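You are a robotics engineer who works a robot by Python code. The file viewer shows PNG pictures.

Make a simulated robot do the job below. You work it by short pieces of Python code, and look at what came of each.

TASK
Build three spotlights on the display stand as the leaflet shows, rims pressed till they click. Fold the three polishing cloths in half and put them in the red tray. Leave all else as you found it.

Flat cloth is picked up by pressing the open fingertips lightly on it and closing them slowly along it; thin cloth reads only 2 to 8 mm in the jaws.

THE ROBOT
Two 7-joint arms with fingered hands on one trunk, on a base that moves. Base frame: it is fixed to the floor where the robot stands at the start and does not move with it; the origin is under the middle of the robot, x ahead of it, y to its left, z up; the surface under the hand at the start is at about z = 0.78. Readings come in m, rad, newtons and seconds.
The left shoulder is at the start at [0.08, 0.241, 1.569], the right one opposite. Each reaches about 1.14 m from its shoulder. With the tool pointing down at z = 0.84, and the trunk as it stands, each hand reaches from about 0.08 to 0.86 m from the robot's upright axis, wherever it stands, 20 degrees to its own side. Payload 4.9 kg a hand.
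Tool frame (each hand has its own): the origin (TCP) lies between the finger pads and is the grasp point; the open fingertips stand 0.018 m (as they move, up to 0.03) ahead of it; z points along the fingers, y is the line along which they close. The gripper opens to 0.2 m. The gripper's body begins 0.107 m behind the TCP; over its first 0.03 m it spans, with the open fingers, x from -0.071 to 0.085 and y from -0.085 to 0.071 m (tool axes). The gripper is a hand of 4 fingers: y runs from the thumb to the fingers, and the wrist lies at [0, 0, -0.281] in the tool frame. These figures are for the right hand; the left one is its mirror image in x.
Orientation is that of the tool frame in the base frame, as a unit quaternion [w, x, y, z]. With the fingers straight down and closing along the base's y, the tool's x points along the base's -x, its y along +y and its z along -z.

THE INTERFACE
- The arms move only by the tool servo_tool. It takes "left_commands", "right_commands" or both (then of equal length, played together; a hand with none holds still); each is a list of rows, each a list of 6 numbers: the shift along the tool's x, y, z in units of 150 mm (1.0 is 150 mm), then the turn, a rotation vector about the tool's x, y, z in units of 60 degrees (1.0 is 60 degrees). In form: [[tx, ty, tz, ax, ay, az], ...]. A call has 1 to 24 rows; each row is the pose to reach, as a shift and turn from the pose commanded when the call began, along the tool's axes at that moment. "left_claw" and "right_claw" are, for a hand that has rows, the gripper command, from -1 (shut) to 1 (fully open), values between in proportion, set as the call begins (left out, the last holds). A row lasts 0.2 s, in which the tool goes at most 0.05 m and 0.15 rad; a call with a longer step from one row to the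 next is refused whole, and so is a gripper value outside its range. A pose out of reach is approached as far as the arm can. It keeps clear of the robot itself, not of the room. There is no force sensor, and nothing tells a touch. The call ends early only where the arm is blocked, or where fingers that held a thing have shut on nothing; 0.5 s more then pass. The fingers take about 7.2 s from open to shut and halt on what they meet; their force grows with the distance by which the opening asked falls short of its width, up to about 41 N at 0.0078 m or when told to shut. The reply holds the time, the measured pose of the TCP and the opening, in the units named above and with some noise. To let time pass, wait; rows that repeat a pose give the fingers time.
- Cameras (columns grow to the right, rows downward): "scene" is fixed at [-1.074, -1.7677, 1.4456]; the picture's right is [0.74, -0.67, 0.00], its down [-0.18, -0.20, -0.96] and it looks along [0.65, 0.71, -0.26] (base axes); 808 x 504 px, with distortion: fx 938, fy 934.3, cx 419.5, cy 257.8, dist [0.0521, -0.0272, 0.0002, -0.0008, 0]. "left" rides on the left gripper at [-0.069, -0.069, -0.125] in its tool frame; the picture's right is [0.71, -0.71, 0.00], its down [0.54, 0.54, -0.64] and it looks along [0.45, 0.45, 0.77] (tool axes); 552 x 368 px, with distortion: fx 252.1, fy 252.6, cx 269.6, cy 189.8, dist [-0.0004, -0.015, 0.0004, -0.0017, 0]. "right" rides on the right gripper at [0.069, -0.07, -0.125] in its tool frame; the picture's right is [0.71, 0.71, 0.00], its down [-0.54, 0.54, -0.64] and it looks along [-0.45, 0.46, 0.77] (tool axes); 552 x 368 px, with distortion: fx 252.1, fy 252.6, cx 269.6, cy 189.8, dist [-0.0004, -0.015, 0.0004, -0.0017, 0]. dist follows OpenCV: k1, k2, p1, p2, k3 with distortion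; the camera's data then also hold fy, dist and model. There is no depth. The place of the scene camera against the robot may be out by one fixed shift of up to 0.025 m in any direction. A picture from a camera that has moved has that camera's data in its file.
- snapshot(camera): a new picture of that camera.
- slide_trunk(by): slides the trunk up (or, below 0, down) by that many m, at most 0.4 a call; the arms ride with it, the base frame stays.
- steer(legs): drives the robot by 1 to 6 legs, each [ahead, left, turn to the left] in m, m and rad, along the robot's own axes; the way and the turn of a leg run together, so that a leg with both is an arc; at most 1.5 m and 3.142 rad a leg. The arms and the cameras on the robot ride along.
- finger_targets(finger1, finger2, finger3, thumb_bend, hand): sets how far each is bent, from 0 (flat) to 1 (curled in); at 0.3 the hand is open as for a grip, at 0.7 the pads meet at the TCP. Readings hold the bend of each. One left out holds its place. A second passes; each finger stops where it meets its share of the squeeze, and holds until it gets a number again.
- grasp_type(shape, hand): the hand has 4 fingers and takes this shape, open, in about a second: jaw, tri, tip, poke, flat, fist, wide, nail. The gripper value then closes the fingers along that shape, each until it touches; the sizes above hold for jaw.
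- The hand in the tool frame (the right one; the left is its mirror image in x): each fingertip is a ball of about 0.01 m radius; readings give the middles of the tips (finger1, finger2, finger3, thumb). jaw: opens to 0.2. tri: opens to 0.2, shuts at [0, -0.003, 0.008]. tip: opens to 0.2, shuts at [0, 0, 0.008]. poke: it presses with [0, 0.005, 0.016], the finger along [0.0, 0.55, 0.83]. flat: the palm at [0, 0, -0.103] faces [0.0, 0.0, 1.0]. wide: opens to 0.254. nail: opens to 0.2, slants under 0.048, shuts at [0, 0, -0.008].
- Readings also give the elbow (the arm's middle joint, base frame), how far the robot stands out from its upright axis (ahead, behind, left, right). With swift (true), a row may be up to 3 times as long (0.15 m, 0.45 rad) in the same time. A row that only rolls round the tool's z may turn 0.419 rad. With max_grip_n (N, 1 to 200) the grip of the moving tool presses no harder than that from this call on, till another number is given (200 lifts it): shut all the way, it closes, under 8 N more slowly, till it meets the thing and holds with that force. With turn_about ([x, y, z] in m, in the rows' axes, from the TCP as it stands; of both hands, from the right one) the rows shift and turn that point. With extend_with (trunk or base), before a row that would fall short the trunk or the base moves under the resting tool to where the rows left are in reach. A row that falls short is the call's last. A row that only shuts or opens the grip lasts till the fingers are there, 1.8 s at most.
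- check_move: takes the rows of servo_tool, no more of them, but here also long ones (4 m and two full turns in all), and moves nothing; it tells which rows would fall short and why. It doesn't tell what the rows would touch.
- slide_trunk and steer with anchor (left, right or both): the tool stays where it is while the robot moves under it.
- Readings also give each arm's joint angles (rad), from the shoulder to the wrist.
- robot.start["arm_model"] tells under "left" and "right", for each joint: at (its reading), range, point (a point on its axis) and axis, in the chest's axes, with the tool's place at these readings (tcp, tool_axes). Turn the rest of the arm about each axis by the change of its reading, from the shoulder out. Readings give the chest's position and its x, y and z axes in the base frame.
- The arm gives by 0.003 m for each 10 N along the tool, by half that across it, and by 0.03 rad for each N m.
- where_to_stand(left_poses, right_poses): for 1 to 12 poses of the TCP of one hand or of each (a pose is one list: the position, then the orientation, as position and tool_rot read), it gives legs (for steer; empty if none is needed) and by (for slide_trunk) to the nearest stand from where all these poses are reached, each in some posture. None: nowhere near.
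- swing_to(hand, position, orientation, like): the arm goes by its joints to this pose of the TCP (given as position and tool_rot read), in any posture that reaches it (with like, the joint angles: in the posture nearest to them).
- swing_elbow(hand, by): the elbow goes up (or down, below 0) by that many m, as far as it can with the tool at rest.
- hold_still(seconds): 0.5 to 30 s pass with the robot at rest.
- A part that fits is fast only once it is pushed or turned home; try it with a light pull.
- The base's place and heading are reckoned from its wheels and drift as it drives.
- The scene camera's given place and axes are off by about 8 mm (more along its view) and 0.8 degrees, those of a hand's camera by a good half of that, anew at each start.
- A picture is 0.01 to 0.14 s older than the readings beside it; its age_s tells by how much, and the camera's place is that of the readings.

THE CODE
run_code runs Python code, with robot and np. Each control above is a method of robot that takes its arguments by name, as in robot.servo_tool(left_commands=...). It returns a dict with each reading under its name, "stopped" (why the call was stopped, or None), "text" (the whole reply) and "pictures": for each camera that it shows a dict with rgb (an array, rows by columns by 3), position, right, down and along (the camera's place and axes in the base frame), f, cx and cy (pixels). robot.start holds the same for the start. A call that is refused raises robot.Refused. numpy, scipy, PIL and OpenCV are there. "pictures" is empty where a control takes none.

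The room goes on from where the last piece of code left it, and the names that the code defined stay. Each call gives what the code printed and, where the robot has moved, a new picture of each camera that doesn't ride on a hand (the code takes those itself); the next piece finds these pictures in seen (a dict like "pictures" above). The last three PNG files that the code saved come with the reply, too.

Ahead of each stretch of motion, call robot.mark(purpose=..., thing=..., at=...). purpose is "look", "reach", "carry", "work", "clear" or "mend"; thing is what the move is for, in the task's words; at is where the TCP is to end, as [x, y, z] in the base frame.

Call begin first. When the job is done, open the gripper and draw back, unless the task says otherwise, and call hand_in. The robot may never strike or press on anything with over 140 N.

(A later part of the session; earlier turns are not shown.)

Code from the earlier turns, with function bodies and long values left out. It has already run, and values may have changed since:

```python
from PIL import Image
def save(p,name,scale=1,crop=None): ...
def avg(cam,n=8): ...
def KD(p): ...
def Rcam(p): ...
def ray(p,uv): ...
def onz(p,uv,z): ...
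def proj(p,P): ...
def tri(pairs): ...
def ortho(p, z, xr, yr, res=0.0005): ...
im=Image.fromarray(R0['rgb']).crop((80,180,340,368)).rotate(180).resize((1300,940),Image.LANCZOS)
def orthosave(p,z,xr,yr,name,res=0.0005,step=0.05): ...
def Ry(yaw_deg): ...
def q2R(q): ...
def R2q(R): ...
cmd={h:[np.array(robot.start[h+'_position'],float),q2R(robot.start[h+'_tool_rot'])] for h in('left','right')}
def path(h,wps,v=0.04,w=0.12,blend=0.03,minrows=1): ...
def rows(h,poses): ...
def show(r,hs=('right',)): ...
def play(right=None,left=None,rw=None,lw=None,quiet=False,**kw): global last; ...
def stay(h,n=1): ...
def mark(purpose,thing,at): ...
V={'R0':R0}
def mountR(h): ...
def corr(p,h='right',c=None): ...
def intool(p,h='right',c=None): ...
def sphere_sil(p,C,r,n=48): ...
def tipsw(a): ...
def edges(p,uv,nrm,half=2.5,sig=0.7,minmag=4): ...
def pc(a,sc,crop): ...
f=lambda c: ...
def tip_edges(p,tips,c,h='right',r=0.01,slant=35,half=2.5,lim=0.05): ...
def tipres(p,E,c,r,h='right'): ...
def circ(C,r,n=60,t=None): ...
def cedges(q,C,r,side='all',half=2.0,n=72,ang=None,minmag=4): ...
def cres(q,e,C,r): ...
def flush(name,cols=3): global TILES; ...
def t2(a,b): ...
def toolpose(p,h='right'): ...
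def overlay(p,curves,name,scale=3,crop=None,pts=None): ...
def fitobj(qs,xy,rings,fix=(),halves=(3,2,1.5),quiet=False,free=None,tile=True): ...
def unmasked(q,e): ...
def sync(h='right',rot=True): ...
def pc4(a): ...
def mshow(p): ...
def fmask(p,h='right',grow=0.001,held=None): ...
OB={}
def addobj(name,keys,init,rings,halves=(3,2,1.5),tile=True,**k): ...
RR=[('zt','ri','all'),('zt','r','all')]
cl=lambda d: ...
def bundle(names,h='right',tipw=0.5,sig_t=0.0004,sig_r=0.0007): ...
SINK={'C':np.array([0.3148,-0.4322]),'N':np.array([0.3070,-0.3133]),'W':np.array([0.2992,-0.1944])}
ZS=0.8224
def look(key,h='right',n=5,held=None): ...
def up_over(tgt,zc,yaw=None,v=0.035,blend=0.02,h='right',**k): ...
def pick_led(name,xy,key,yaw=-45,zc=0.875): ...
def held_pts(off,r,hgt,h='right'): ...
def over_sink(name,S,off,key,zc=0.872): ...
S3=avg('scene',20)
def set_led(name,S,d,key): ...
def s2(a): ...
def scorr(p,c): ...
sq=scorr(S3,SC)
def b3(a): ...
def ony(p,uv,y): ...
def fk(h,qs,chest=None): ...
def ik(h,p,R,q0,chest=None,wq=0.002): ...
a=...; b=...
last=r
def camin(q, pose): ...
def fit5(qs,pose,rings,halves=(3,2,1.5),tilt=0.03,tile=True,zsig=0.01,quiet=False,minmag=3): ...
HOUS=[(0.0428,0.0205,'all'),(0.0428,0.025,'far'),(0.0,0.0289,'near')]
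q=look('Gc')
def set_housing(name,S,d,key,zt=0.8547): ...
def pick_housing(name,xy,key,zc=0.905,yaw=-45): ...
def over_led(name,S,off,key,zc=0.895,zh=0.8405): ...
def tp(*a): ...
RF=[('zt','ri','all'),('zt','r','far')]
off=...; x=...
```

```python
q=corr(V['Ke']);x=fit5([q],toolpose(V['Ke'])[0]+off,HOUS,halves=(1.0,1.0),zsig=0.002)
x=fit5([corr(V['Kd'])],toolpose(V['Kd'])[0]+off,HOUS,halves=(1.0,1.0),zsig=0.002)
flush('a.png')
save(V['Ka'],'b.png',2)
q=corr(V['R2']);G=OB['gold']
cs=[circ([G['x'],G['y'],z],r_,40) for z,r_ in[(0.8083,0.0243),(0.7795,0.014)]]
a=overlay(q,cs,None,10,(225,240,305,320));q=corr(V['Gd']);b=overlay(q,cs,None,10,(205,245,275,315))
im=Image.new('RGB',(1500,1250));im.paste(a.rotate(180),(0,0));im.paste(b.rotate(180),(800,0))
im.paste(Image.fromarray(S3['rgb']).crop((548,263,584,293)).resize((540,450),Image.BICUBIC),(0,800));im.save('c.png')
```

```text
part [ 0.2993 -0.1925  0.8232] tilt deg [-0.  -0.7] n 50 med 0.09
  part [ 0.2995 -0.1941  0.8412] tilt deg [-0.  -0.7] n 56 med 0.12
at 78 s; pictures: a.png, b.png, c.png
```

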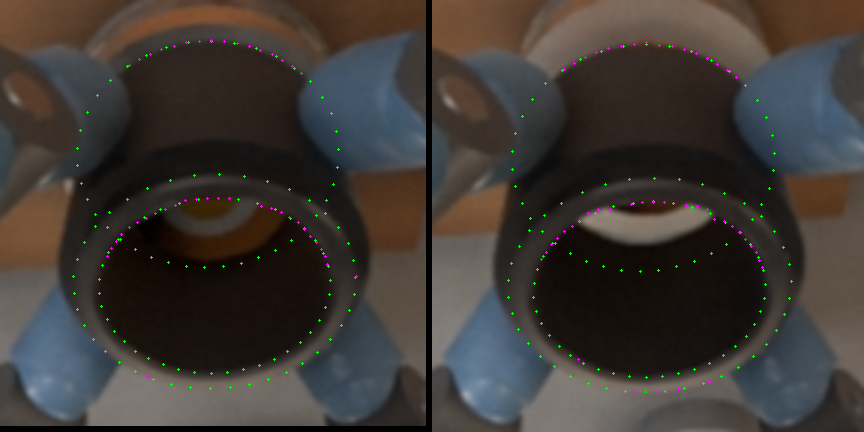

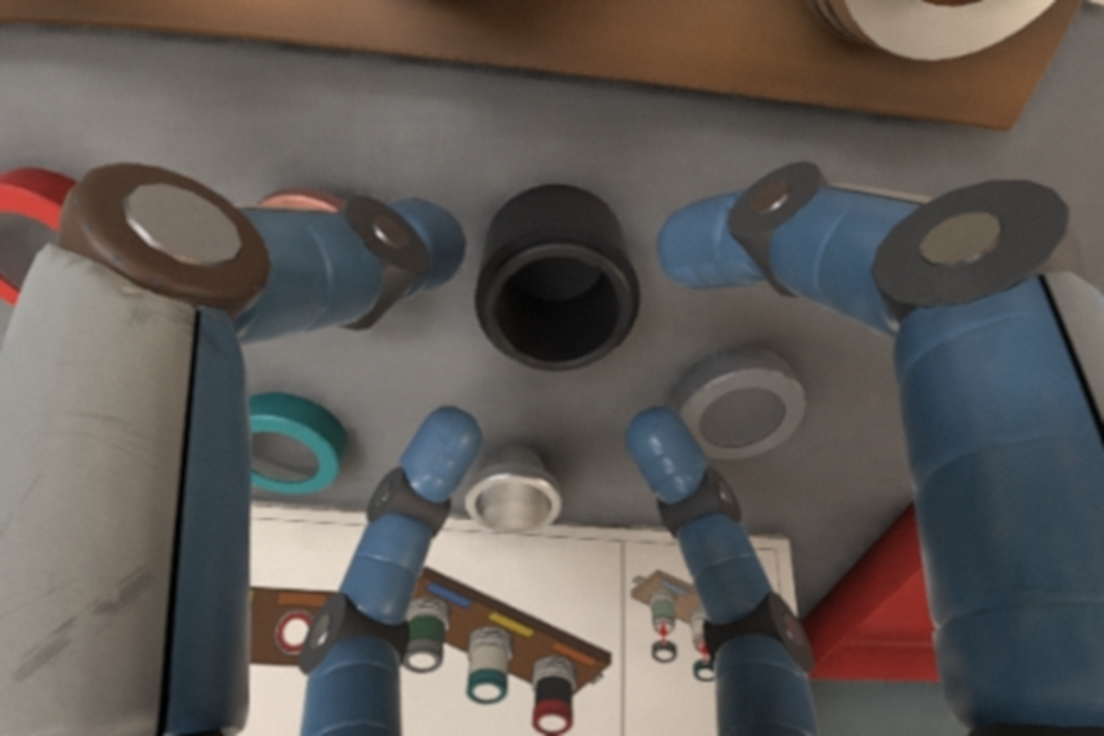

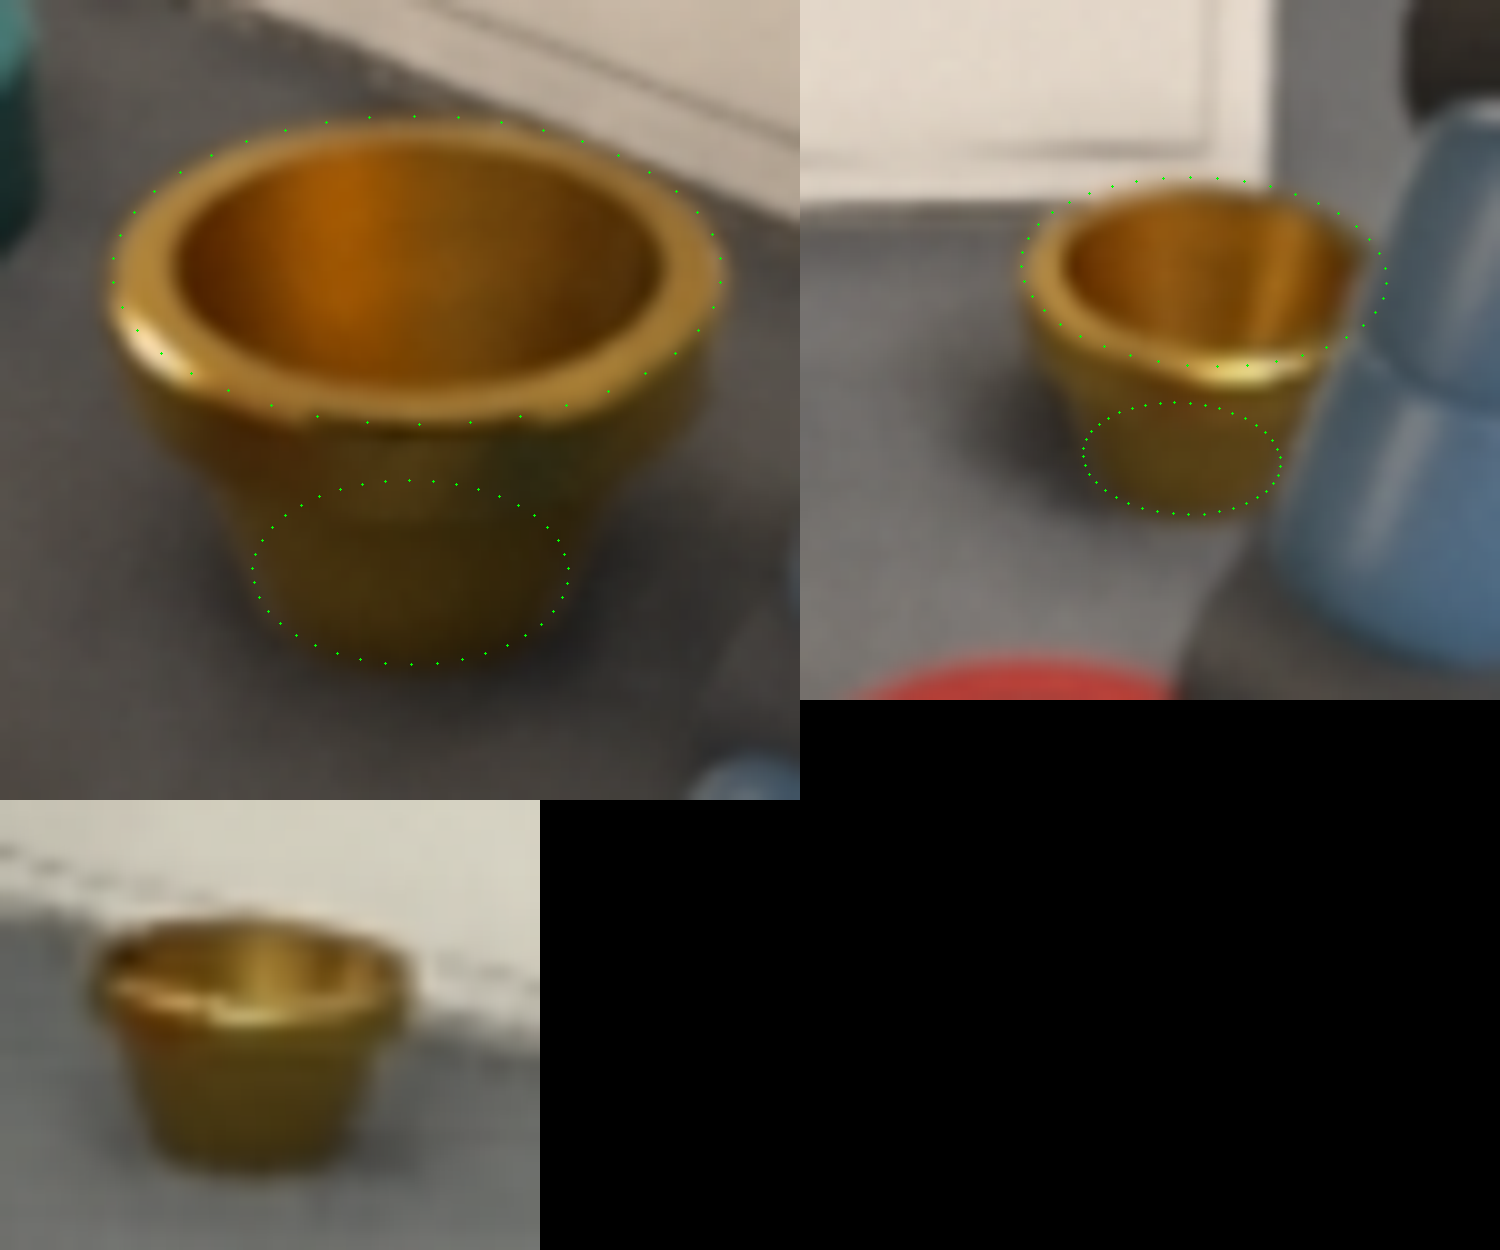

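```python
mark('clear','black housing',cmd['right'][0])
play(right=stay('right'),rw=0.07)
q=look('Kf');x=fit5([q],[*SINK['W'],ZS],HOUS,halves=(1.2,1.2),zsig=0.003,tile=False)
BL=onz(corr(V['Yd']),pc((858,607),2,(0,0)),0.7795);BR=onz(corr(V['R6']),pc((460,598),2,(0,0)),0.7795);print(BL,BR)
d=(BL-BR)/np.linalg.norm(BL-BR)
def s7(a): return pc(a,7,(450,135))
for uv,B in((s7((305,40)),BL),(s7((1275,178)),BR)):
    r_=ray(sq,uv)[0];t=((B-sq['position'])@d)/(r_@d);print('top',sq['position']+r_*t)
addobj('silver',['R0','Ka','Yd','Gd','Kb'],dict(x=0.5445,y=-0.263,zt=.806,ri=0.0195,r=.0243),RF,halves=(2,1.5,1.5))
addobj('copper',['R0','R1','Gd','Yd'],dict(x=0.4275,y=-0.3445,zt=.802,ri=0.0195,r=.0243),RF,halves=(2,1.5,1.5))
addobj('rimG',['R0','Ka','Yd','Od'],dict(x=0.4802,y=-0.1638,zt=.7953,ri=0.0198,r=.029),RR,halves=(2,1.5,1.5),tile=False)
flush('a.png',4)
```

```text
right t 78.8 pos [ 0.2976 -0.1923  0.8561] err mm [-1.3  0.3  1.6] rot err deg [-0.15 -0.06 -0.03] w 0.0686 stop None
   tips [[0.0437, -0.0003, 0.0077], [0.0008, 0.0436, 0.0079], [-0.0448, 0.0001, 0.0085], [0.0007, -0.0454, 0.0076]] bend [0.56, 0.56, 0.56, 0.56]
Kf tcp(pic) [ 0.2983 -0.193   0.8554] pic-cmd mm [-0.5 -0.4  0.9] rot-cmd [-0.22 -0.07 -0.1 ]
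  part [ 0.2994 -0.1927  0.8219] tilt deg [-0.1 -0.1] n 66 med 0.1
[ 0.59529815 -0.07163073  0.7795    ] [ 0.60847207 -0.4996169   0.7795    ]
top [ 0.74152284 -0.06712976  1.04158083]
top [ 0.75568473 -0.49508552  1.0416501 ]
silver {'x': 0.5492, 'y': -0.2629, 'zt': 0.8041, 'ri': 0.0225, 'r': 0.0262} n 325 med 0.49
copper {'x': 0.4254, 'y': -0.3471, 'zt': 0.8041, 'ri': 0.0202, 'r': 0.0233} n 184 med 0.32
rimG {'x': 0.4797, 'y': -0.1638, 'zt': 0.795, 'ri': 0.0197, 'r': 0.0293} n 507 med 0.4
at 79 s; pictures: scene, a.png
```

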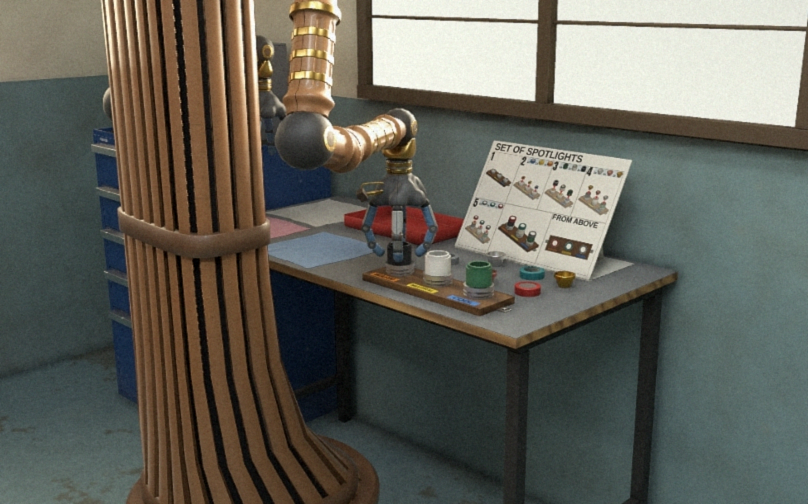

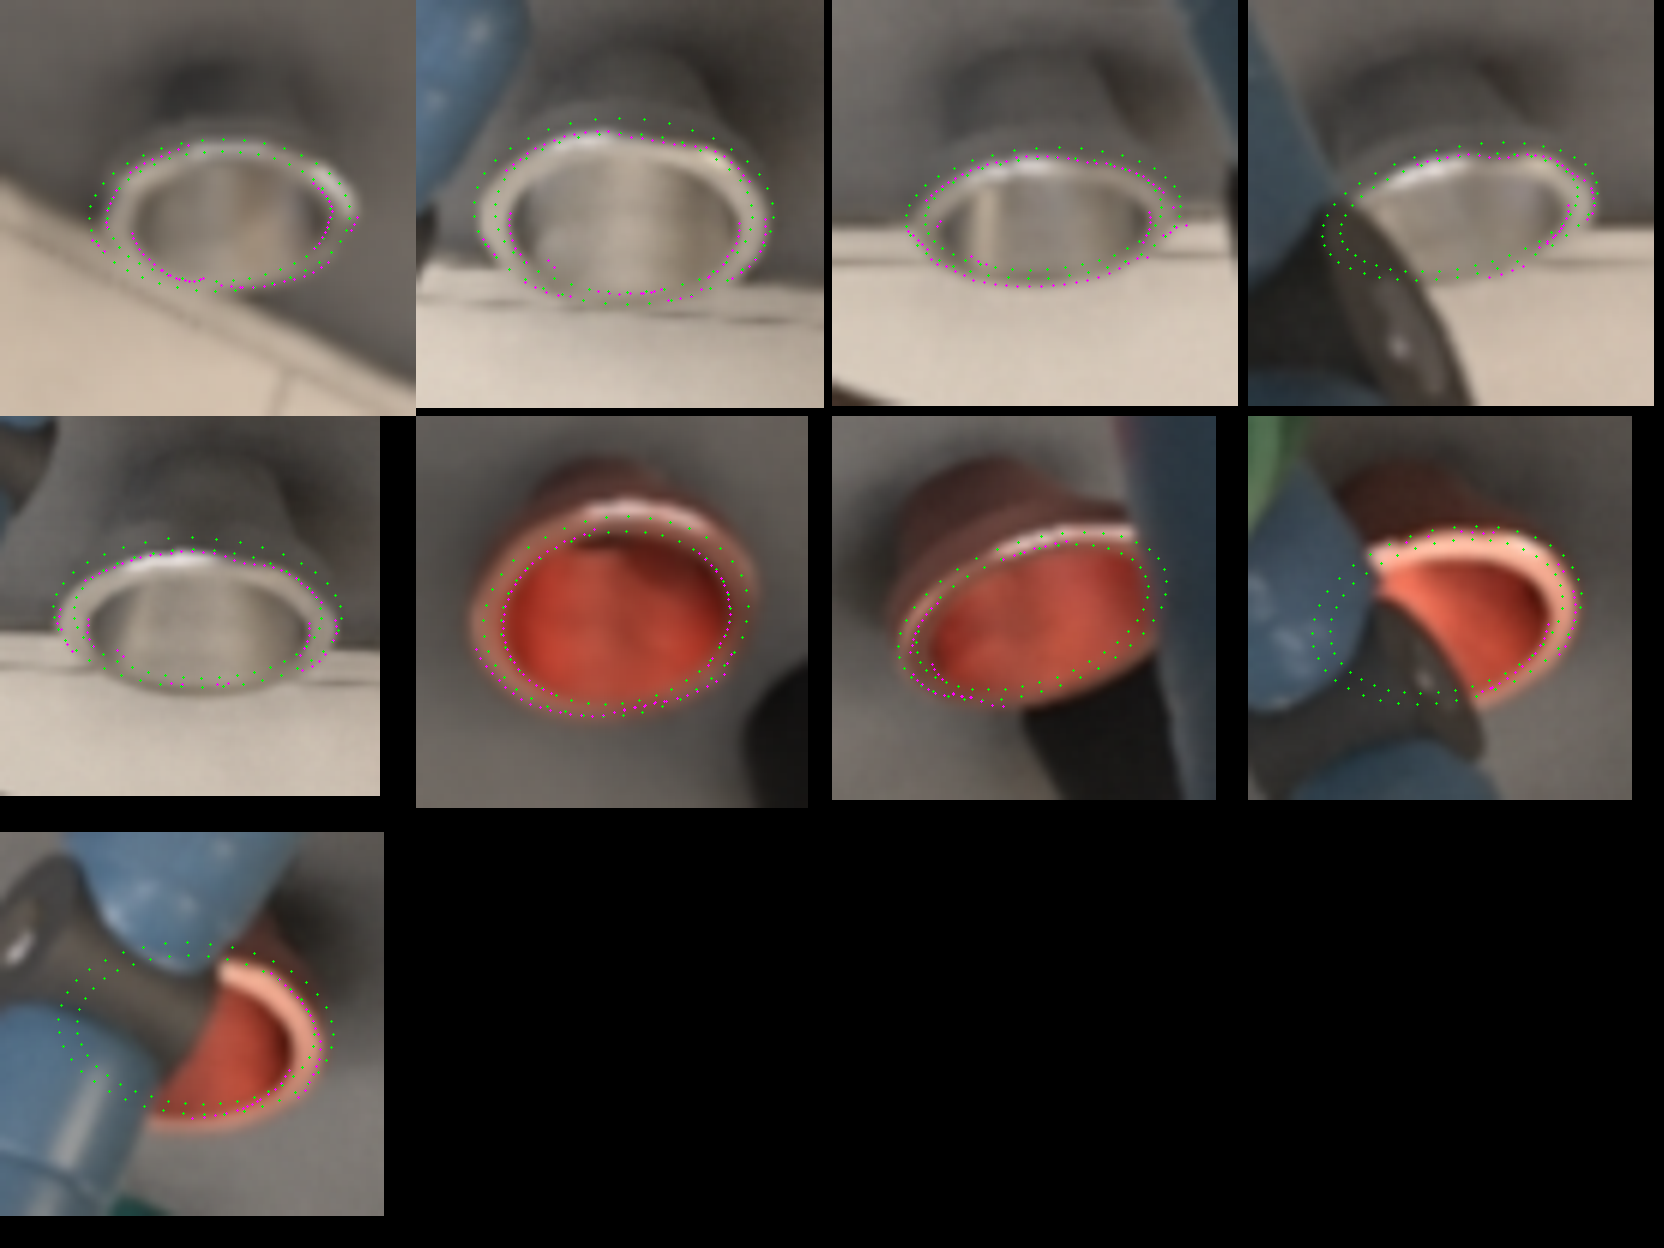

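```python
REFL=[(0.0288,0.0195,'all'),(0.0288,0.0243,'far')]
xs=fit5([corr(V[k]) for k in ['R0','Ka','Yd','Kb']],[0.5425,-0.2652,0.7795],REFL,halves=(1.2,1.2),zsig=0.003,tilt=0.001,tile=False)
xc=fit5([corr(V[k]) for k in ['R0','R1','Gd','Yd']],[0.424,-0.349,0.7795],REFL,halves=(1.2,1.2),zsig=0.003,tilt=0.001)
xy=xs[:2]
mark('reach','silver reflector',[xy[0],xy[1],0.813])
play(right=up_over([xy[0],xy[1],0.843],0.905,-45),quiet=True)
q=look('Sa');xs=fit5([q,corr(V['Ka']),corr(V['Kb'])],[xy[0],xy[1],0.7795],REFL,halves=(1.5,1.2),zsig=0.003,tilt=0.001)
flush('a.png',4);save(q,'b.png',2)
```

```text
part [ 0.543  -0.2653  0.7791] tilt deg [ 0. -0.] n 215 med 0.38
  part [ 0.424  -0.3502  0.7794] tilt deg [-0.  0.] n 207 med 0.3
Sa tcp(pic) [ 0.5427 -0.2646  0.8431] pic-cmd mm [-0.3  0.7  0.1] rot-cmd [-0.06  0.13 -0.07]
  part [ 0.5427 -0.2651  0.7791] tilt deg [ 0. -0.] n 140 med 0.47
at 82 s; pictures: scene, a.png, b.png
```

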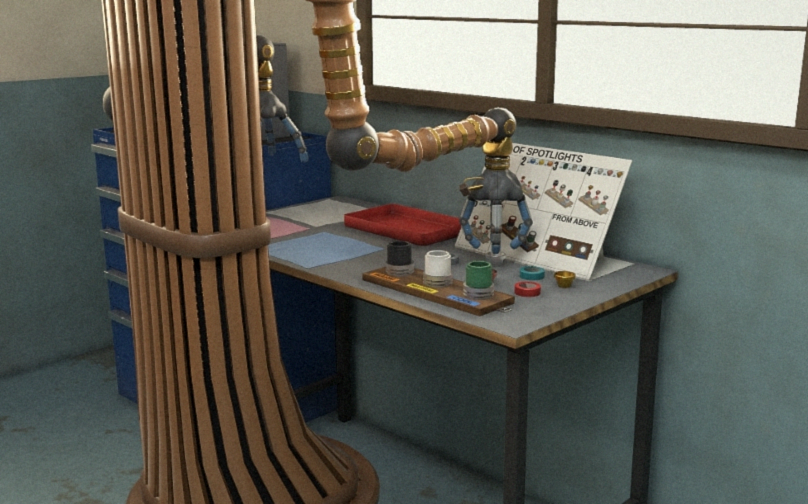

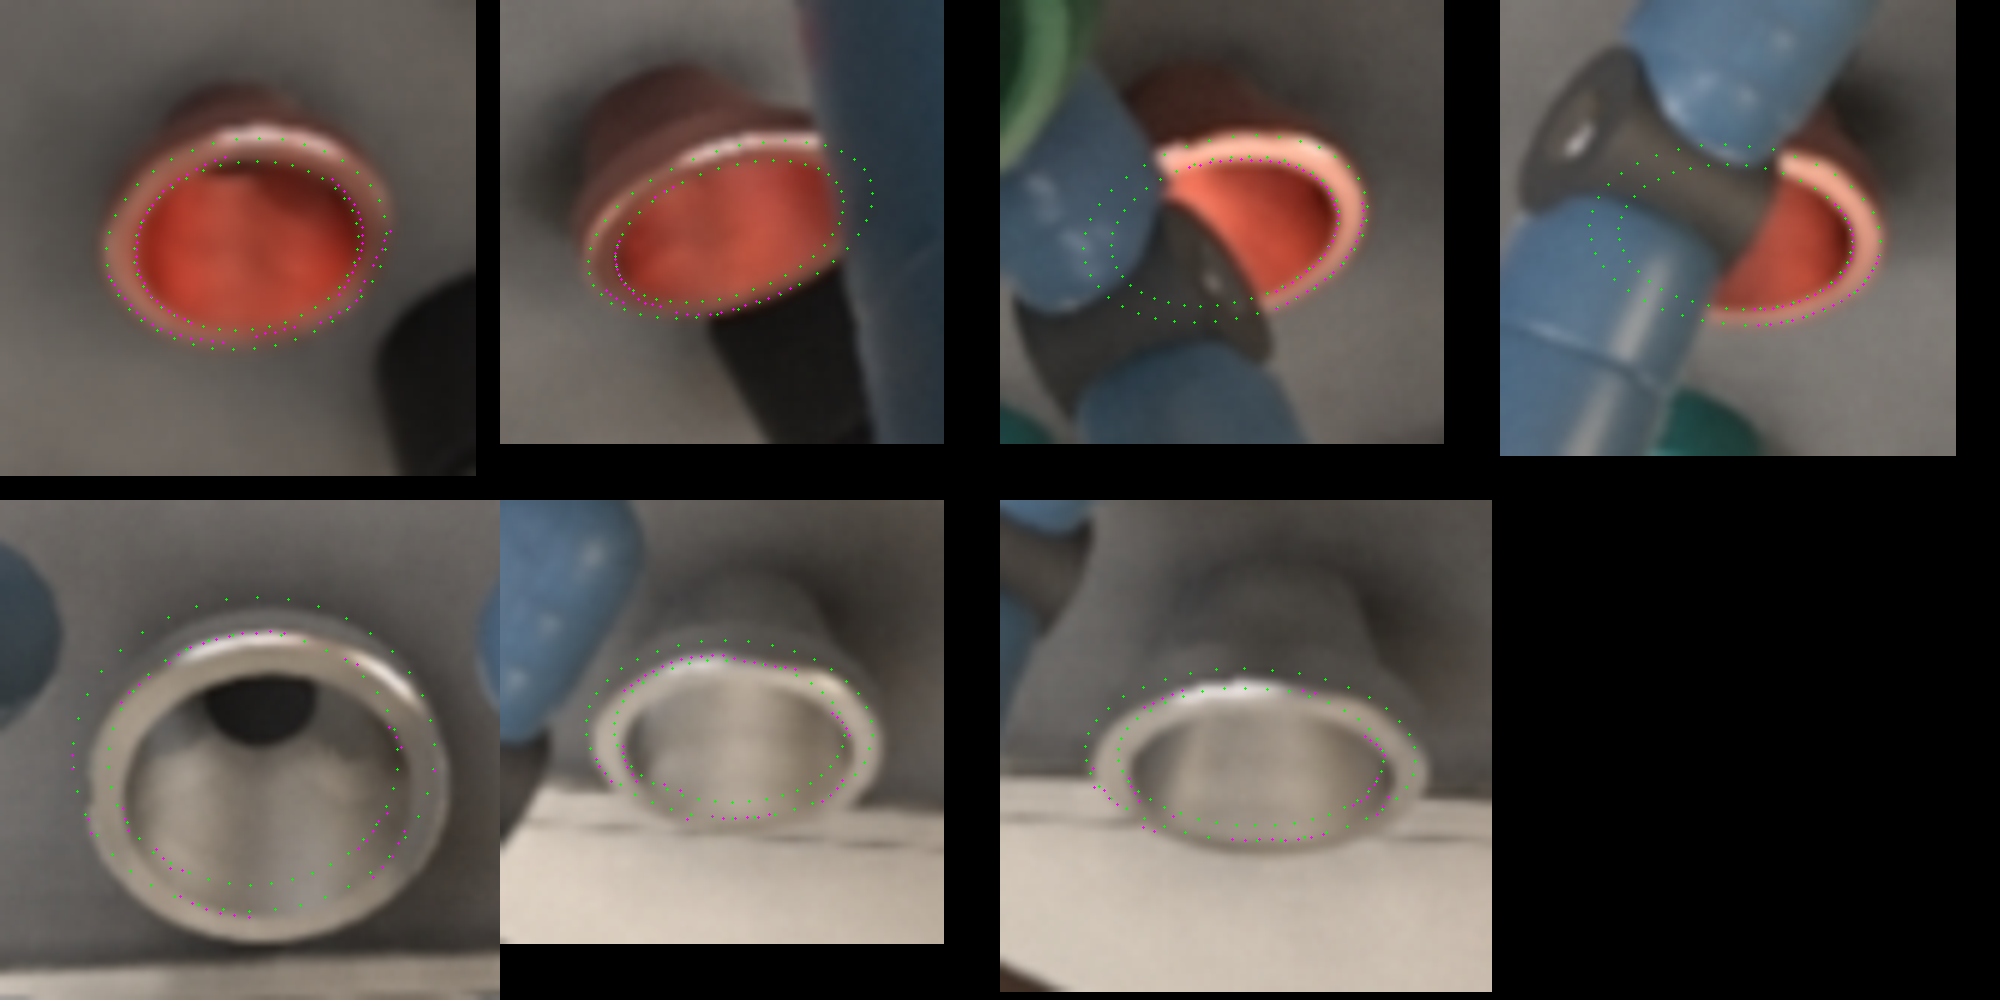

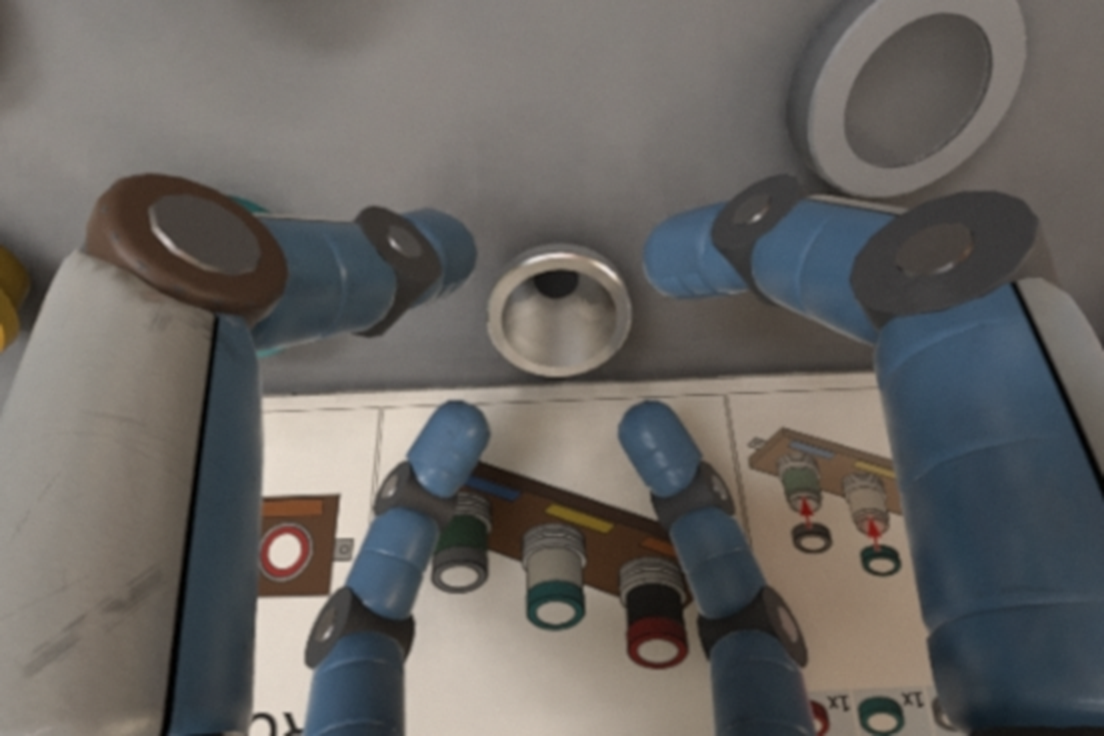

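```python
q=corr(V['Sa']);X=onz(q,pc((559,315),2,(0,0)),0.8083);print(X)
xs=fit5([q,corr(V['Ka']),corr(V['Kb']),corr(V['Yd'])],[X[0]+0.001,X[1],0.7795],REFL,halves=(2,1.5,1.2),zsig=0.003,tilt=0.001)
flush('a.png',4)
```

```text
[ 0.54534709 -0.26310979  0.8083    ]
  part [ 0.5485 -0.2626  0.7784] tilt deg [ 0. -0.] n 345 med 0.28
at 82 s; pictures: a.png
```

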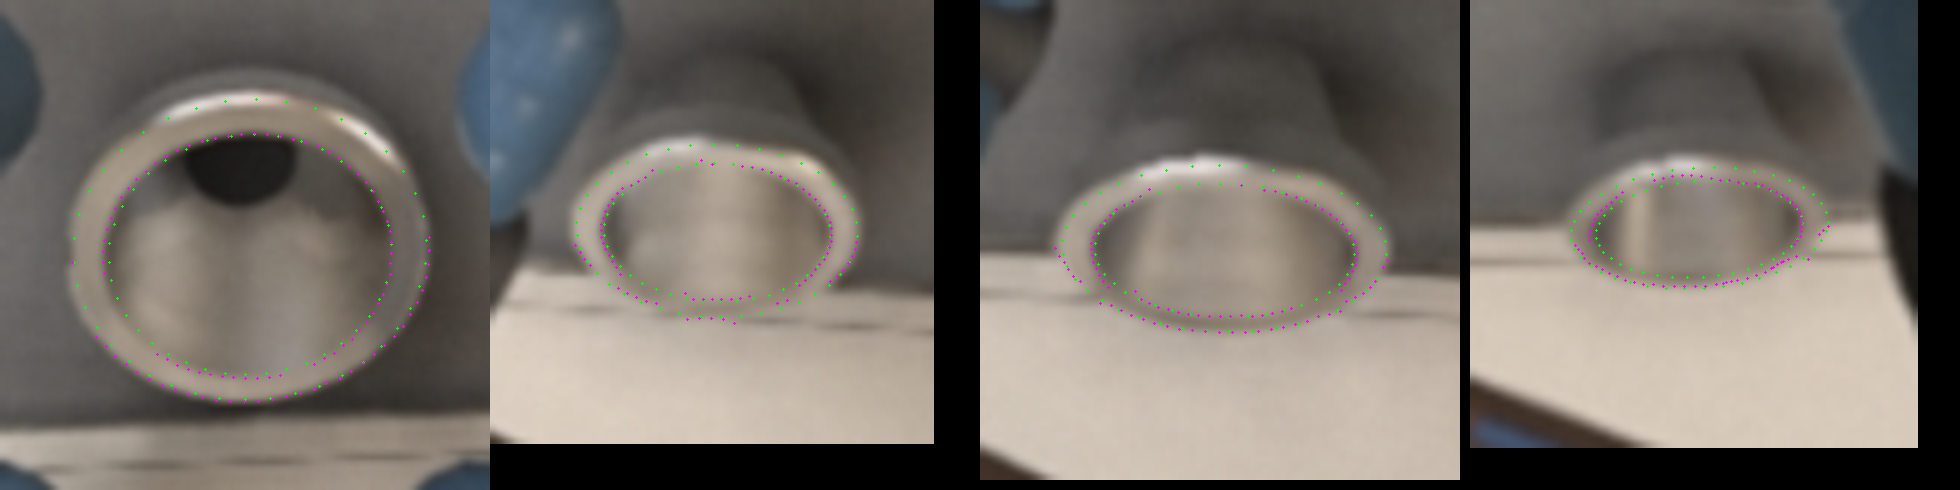

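```python
HPOS={'C':np.array([0.3157,-0.4317]),'N':np.array([0.3077,-0.3127]),'W':np.array([0.2995,-0.1927])};ZH=0.8655
def grip_refl(name,xy,key):
    g=np.array([xy[0],xy[1],0.812])
    play(right=path('right',[([g[0],g[1],0.834],None),(g,None)],v=0.011,blend=0.004),quiet=True)
    q=look(key+'b');x=fit5([q],[g[0],g[1],0.779],REFL,halves=(2,1.5,1.2),zsig=0.001,tilt=0.005)
    assert np.hypot(*(x[:2]-g[:2]))<0.004
    play(right=stay('right'),rw=0.0,max_grip_n=8)
    q=look(key+'c');del q['mask'];x=fit5([q],[x[0]+0.0005,x[1]+0.0005,x[2]],REFL,halves=(2.5,1.5,1.2),zsig=0.001,tilt=0.02)
    off=x[:3]-toolpose(V[key+'c'])[0];print(off);return off
def over_housing(name,S,off,key,zh=0.872):
    t=np.r_[HPOS[S]-off[:2],zh-off[2]]
    mark('carry',name,[t[0],t[1],0.879])
    play(right=up_over(t,0.925,-45),quiet=True)
    q=look(key);del q['mask'];x=fit5([q],toolpose(V[key])[0]+off,REFL,halves=(2,1.5,1.2),zsig=0.0005)
    off=x[:3]-toolpose(V[key])[0];print('off',off,'housing-part mm',np.round((HPOS[S]-x[:2])*1000,1))
    return off,x
try:
    off=grip_refl('silver reflector',xs[:2],'S')
    off,x=over_housing('silver reflector','C',off,'Sd')
finally: flush('a.png')
q=corr(V['Sd']);overlay(q,[circ([*HPOS['C'],ZH],0.025),circ([*HPOS['C'],ZS],0.029)],'b.png',5,(190,60,370,250))
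```

```text
Sb tcp(pic) [ 0.5487 -0.2619  0.8124] pic-cmd mm [0.2 0.7 0.4] rot-cmd [-0.05  0.12 -0.06]
  part [ 0.5459 -0.2631  0.7818] tilt deg [0.  1.2] n 117 med 0.19
right t 84.7 pos [ 0.5481 -0.2612  0.8132] err mm [-0.4  1.4  1.2] rot err deg [-0.11  0.04 -0.03] w 0.0425 stop None
   tips [[0.0322, -0.0002, 0.0083], [0.0002, 0.0338, 0.008], [-0.0319, -0.0004, 0.0077], [0.0002, -0.0304, 0.0082]] bend [0.61, 0.6, 0.61, 0.62]
Sc tcp(pic) [ 0.5487 -0.2618  0.8126] pic-cmd mm [0.1 0.8 0.6] rot-cmd [-0.06  0.06 -0.05]
  part [ 0.5424 -0.2628  0.7844] tilt deg [-0.   3.7] n 53 med 0.29
[-0.006231   -0.00096866 -0.02821072]
Sd tcp(pic) [ 0.3221 -0.4308  0.9003] pic-cmd mm [ 0.2 -0.1  0.1] rot-cmd [-0.01  0.04 -0.02]
  part [ 0.3166 -0.4337  0.8721] tilt deg [-4.7 -0.2] n 69 med 0.3
off [-0.00551496 -0.00280863 -0.0282234 ] housing-part mm [-0.9  2. ]
at 88 s; pictures: scene, a.png, b.png
```

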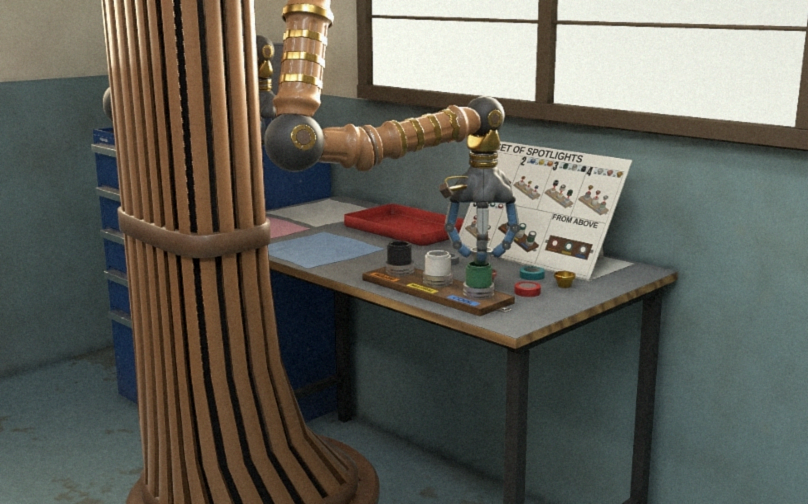

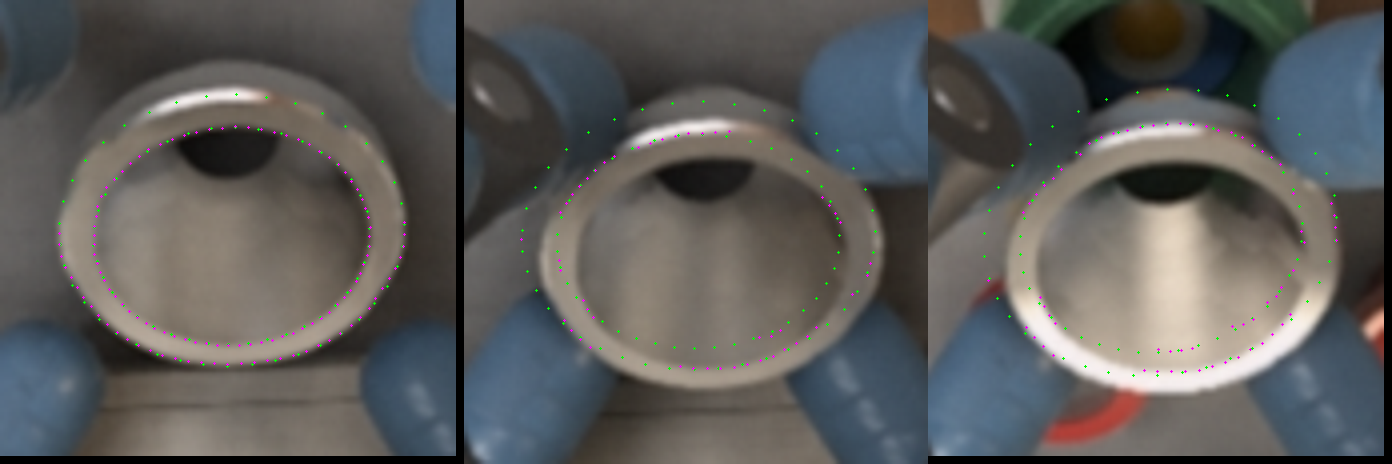

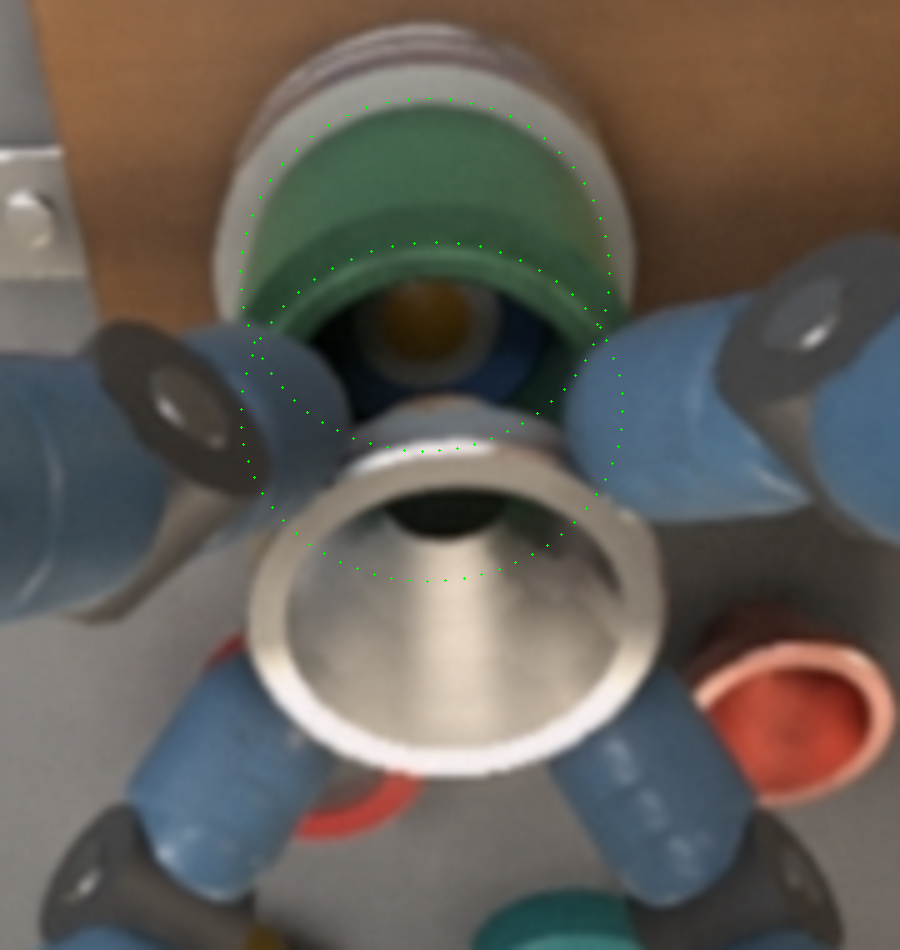

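```python
def tipoff(h='right'):
    T=np.array(last[h+'_fingertips']);c=np.array([(T[0,0]+T[2,0])/2,(T[1,1]+T[3,1])/2,0]);return cmd[h][1]@c
def best5(q,c0,rings,**k):
    # multi-start over small shifts, keep the fit with most close edges
    best=None
    for dx in(-0.003,-0.0015,0,0.0015,0.003):
      for dy in(-0.0015,0,0.0015):
        x=fit5([q],np.array(c0)+[dx,dy,0],rings,halves=(1.5,1.2),tile=False,quiet=True,**k)
        sc_=0
        for ri in rings:
            e=unmasked(q,cedges(camin(q,x),[0,0,ri[0]],ri[1],ri[2],1.2,minmag=3));sc_+=(np.abs(cres(camin(q,x),e,[0,0,ri[0]],ri[1]))<0.5).sum()
        if best is None or sc_>best[0]: best=(sc_,x)
    return fit5([q],best[1][:3],rings,halves=(1.5,1.2),**k)
q=corr(V['Sd']);del q['mask'];T=toolpose(V['Sd'])[0];print(tipoff())
x=best5(q,T+tipoff()+[0,0,-0.033],REFL,zsig=0.001,tilt=0.02);off=x[:3]-T;print(off,HPOS['C']-x[:2])
q=corr(V['Sc']);del q['mask'];x2=best5(q,toolpose(V['Sc'])[0]+tipoff()+[0,0,-0.033],REFL,zsig=0.001,tilt=0.02)
flush('a.png')
```

```text
[1.09601551e-03 1.30814755e-03 4.62466201e-19]
  part [ 0.3234 -0.4298  0.869 ] tilt deg [-0.3  0.7] n 114 med 0.19
[ 0.0012974   0.00105005 -0.0313668 ] [-0.00769615 -0.00190402]
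  part [ 0.5486 -0.2609  0.7824] tilt deg [-0.5  1.6] n 116 med 0.2
at 88 s; pictures: a.png
```

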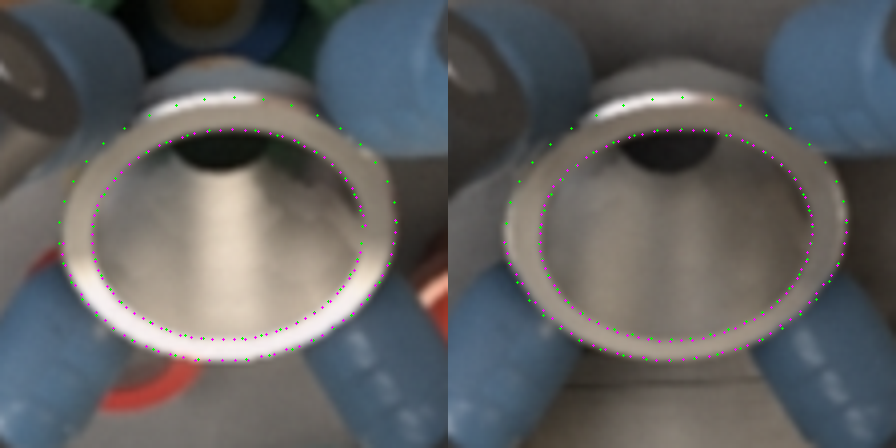

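```python
REFL=[(0.0285,0.0199,'all'),(0.0285,0.0247,'far')]
def set_refl(name,S,d,key,zt=0.8785):
    c=cmd['right'][0];t=c+np.r_[d,0];t[2]=zt
    play(right=path('right',[([t[0],t[1],c[2]],Ry(-45)),(t,None)],v=0.007,blend=0.003),quiet=True)
    q=look(key+'e');del q['mask'];T=toolpose(V[key+'e'])[0];x=best5(q,T+tipoff()+[0,0,-0.033],REFL,zsig=0.001,tilt=0.02)
    assert np.hypot(*(HPOS[S]-x[:2]))<0.003 and T[2]-t[2]<0.0015
    mark('clear',name,t)
    play(right=stay('right'),rw=0.07)
    q=look(key+'f');x=best5(q,[*HPOS[S],0.8445],REFL,zsig=0.002,tilt=0.02);save(q,'b.png',5,(190,60,370,250))
try: set_refl('silver reflector','C',[-0.0077,-0.0019],'S')
finally: flush('a.png')
```

```text
Se tcp(pic) [ 0.3141 -0.4329  0.8792] pic-cmd mm [-0.2 -0.3  0.7] rot-cmd [-0.03  0.06 -0.03]
  part [ 0.3168 -0.4318  0.8461] tilt deg [0.1 0.4] n 117 med 0.11
right t 90.7 pos [ 0.3134 -0.4322  0.8794] err mm [-0.8  0.4  0.9] rot err deg [ 0.04  0.11 -0.03] w 0.0703 stop None
   tips [[0.0434, 0.0005, 0.0079], [-0.0001, 0.045, 0.0084], [-0.0437, 0.0007, 0.0085], [0.0, -0.0451, 0.0082]] bend [0.56, 0.56, 0.56, 0.56]
Sf tcp(pic) [ 0.3141 -0.4328  0.8786] pic-cmd mm [-0.2 -0.2  0.1] rot-cmd [-0.03  0.06 -0.04]
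  part [ 0.3165 -0.4318  0.8453] tilt deg [0.1 0.9] n 117 med 0.1
at 91 s; pictures: scene, b.png, a.png
```

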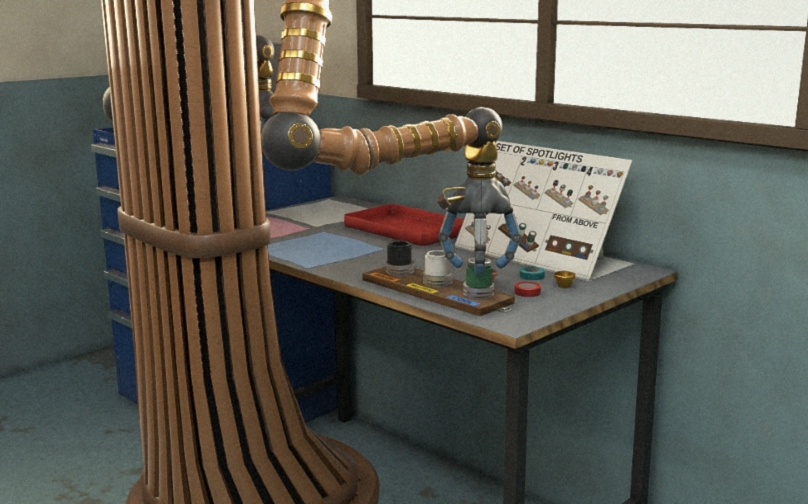

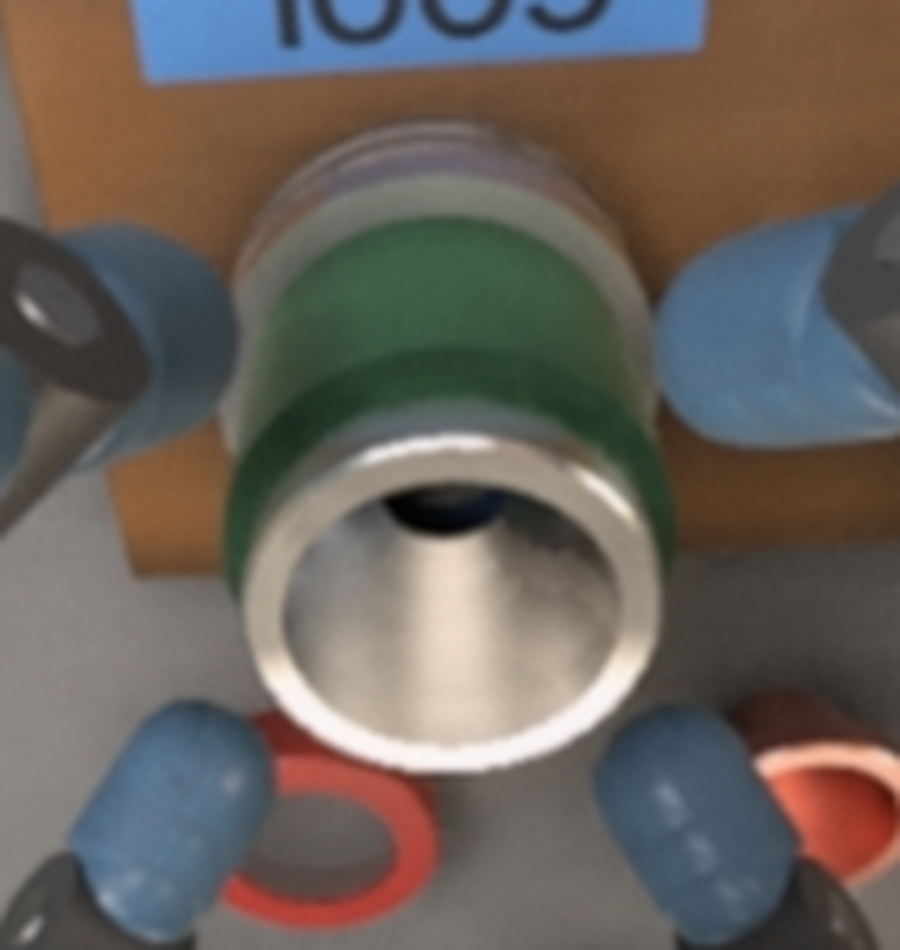

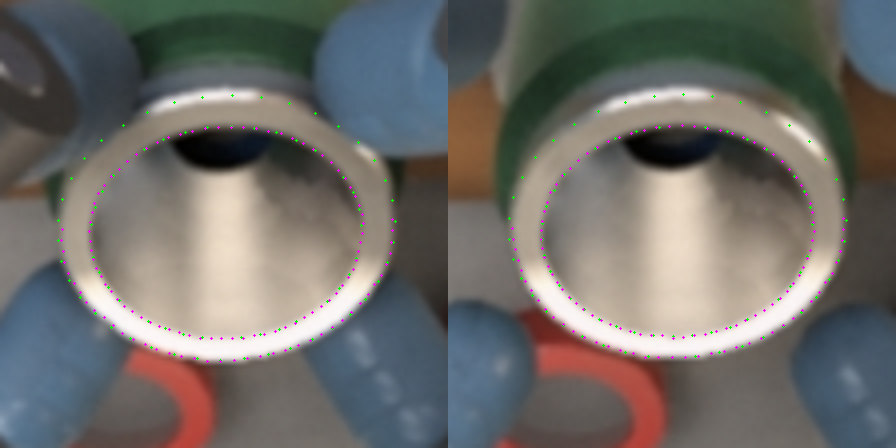

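```python
def pick_refl(name,xy,key,yaw=-45):
    mark('reach',name,[xy[0],xy[1],0.812])
    play(right=up_over([xy[0],xy[1],0.843],0.915,yaw),quiet=True)
    q=look(key+'a');x=best5(q,[xy[0],xy[1],0.7793],REFL,zsig=0.0003,tilt=0.002)
    assert np.hypot(*(x[:2]-xy))<0.005
    g=np.array([x[0],x[1],0.812])
    play(right=path('right',[([g[0],g[1],0.834],None),(g,None)],v=0.011,blend=0.004),quiet=True)
    q=look(key+'b');x=best5(q,[g[0],g[1],0.7793],REFL,zsig=0.001,tilt=0.005)
    assert np.hypot(*(x[:2]-g[:2]))<0.004
    play(right=stay('right'),rw=0.0,max_grip_n=8)
    q=look(key+'c');del q['mask'];T=toolpose(V[key+'c'])[0];x=best5(q,T+tipoff()+[0,0,-0.033],REFL,zsig=0.0005,tilt=0.02)
    off=x[:3]-T;print(off,tipoff());assert np.hypot(*(off-tipoff())[:2])<0.0025
    return off
def over_housing(name,S,off,key,zh=0.872):
    t=np.r_[HPOS[S]-off[:2],zh-off[2]]
    mark('carry',name,[t[0],t[1],0.879])
    play(right=up_over(t,0.93,-45),quiet=True)
    q=look(key);del q['mask'];T=toolpose(V[key])[0];x=best5(q,T+off,REFL,zsig=0.0005,tilt=0.02)
    off=x[:3]-T;print('off',off,'housing-part mm',np.round((HPOS[S]-x[:2])*1000,1))
    return off,x
try:
    off=pick_refl('copper reflector',np.array([0.425,-0.3497]),'Cu',yaw=-37)
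    off,x=over_housing('copper reflector','N',off,'Cud')
finally: flush('a.png')
```

```text
Cua tcp(pic) [ 0.4249 -0.3498  0.8428] pic-cmd mm [-0.1 -0.1 -0.2] rot-cmd [-0.04 -0.11  0.26]
  part [ 0.4259 -0.3495  0.7778] tilt deg [-0.  0.] n 117 med 0.2
Cub tcp(pic) [ 0.4264 -0.3497  0.8123] pic-cmd mm [ 0.4 -0.2  0.3] rot-cmd [-0.   -0.18  0.26]
  part [ 0.4255 -0.3496  0.7785] tilt deg [-0.   0.6] n 117 med 0.11
right t 95.8 pos [ 0.4257 -0.3491  0.813 ] err mm [-0.2  0.4  1. ] rot err deg [ 0.07 -0.15  0.28] w 0.0431 stop None
   tips [[0.0329, -0.0003, 0.0091], [0.0, 0.0306, 0.0086], [-0.0294, -0.0002, 0.0072], [0.0003, -0.0331, 0.0087]] bend [0.6, 0.62, 0.62, 0.61]
Cuc tcp(pic) [ 0.4263 -0.3497  0.8123] pic-cmd mm [ 0.4 -0.2  0.3] rot-cmd [-0.01 -0.2   0.25]
  part [ 0.4254 -0.3498  0.7792] tilt deg [-0.2  0.5] n 117 med 0.11
[-8.61707185e-04 -5.54463518e-05 -3.31666324e-02] [-2.14988092e-03  5.48819030e-05 -4.21891054e-20]
Cud tcp(pic) [ 0.3077 -0.313   0.9053] pic-cmd mm [-0.8 -0.4  0.1] rot-cmd [ 0.08 -0.06  0.  ]
  part [ 0.3067 -0.3129  0.8722] tilt deg [-0.1  0.6] n 114 med 0.1
off [-1.00410481e-03  7.94889329e-05 -3.31434535e-02] housing-part mm [1.  0.2]
at 98 s; pictures: scene, a.png
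```

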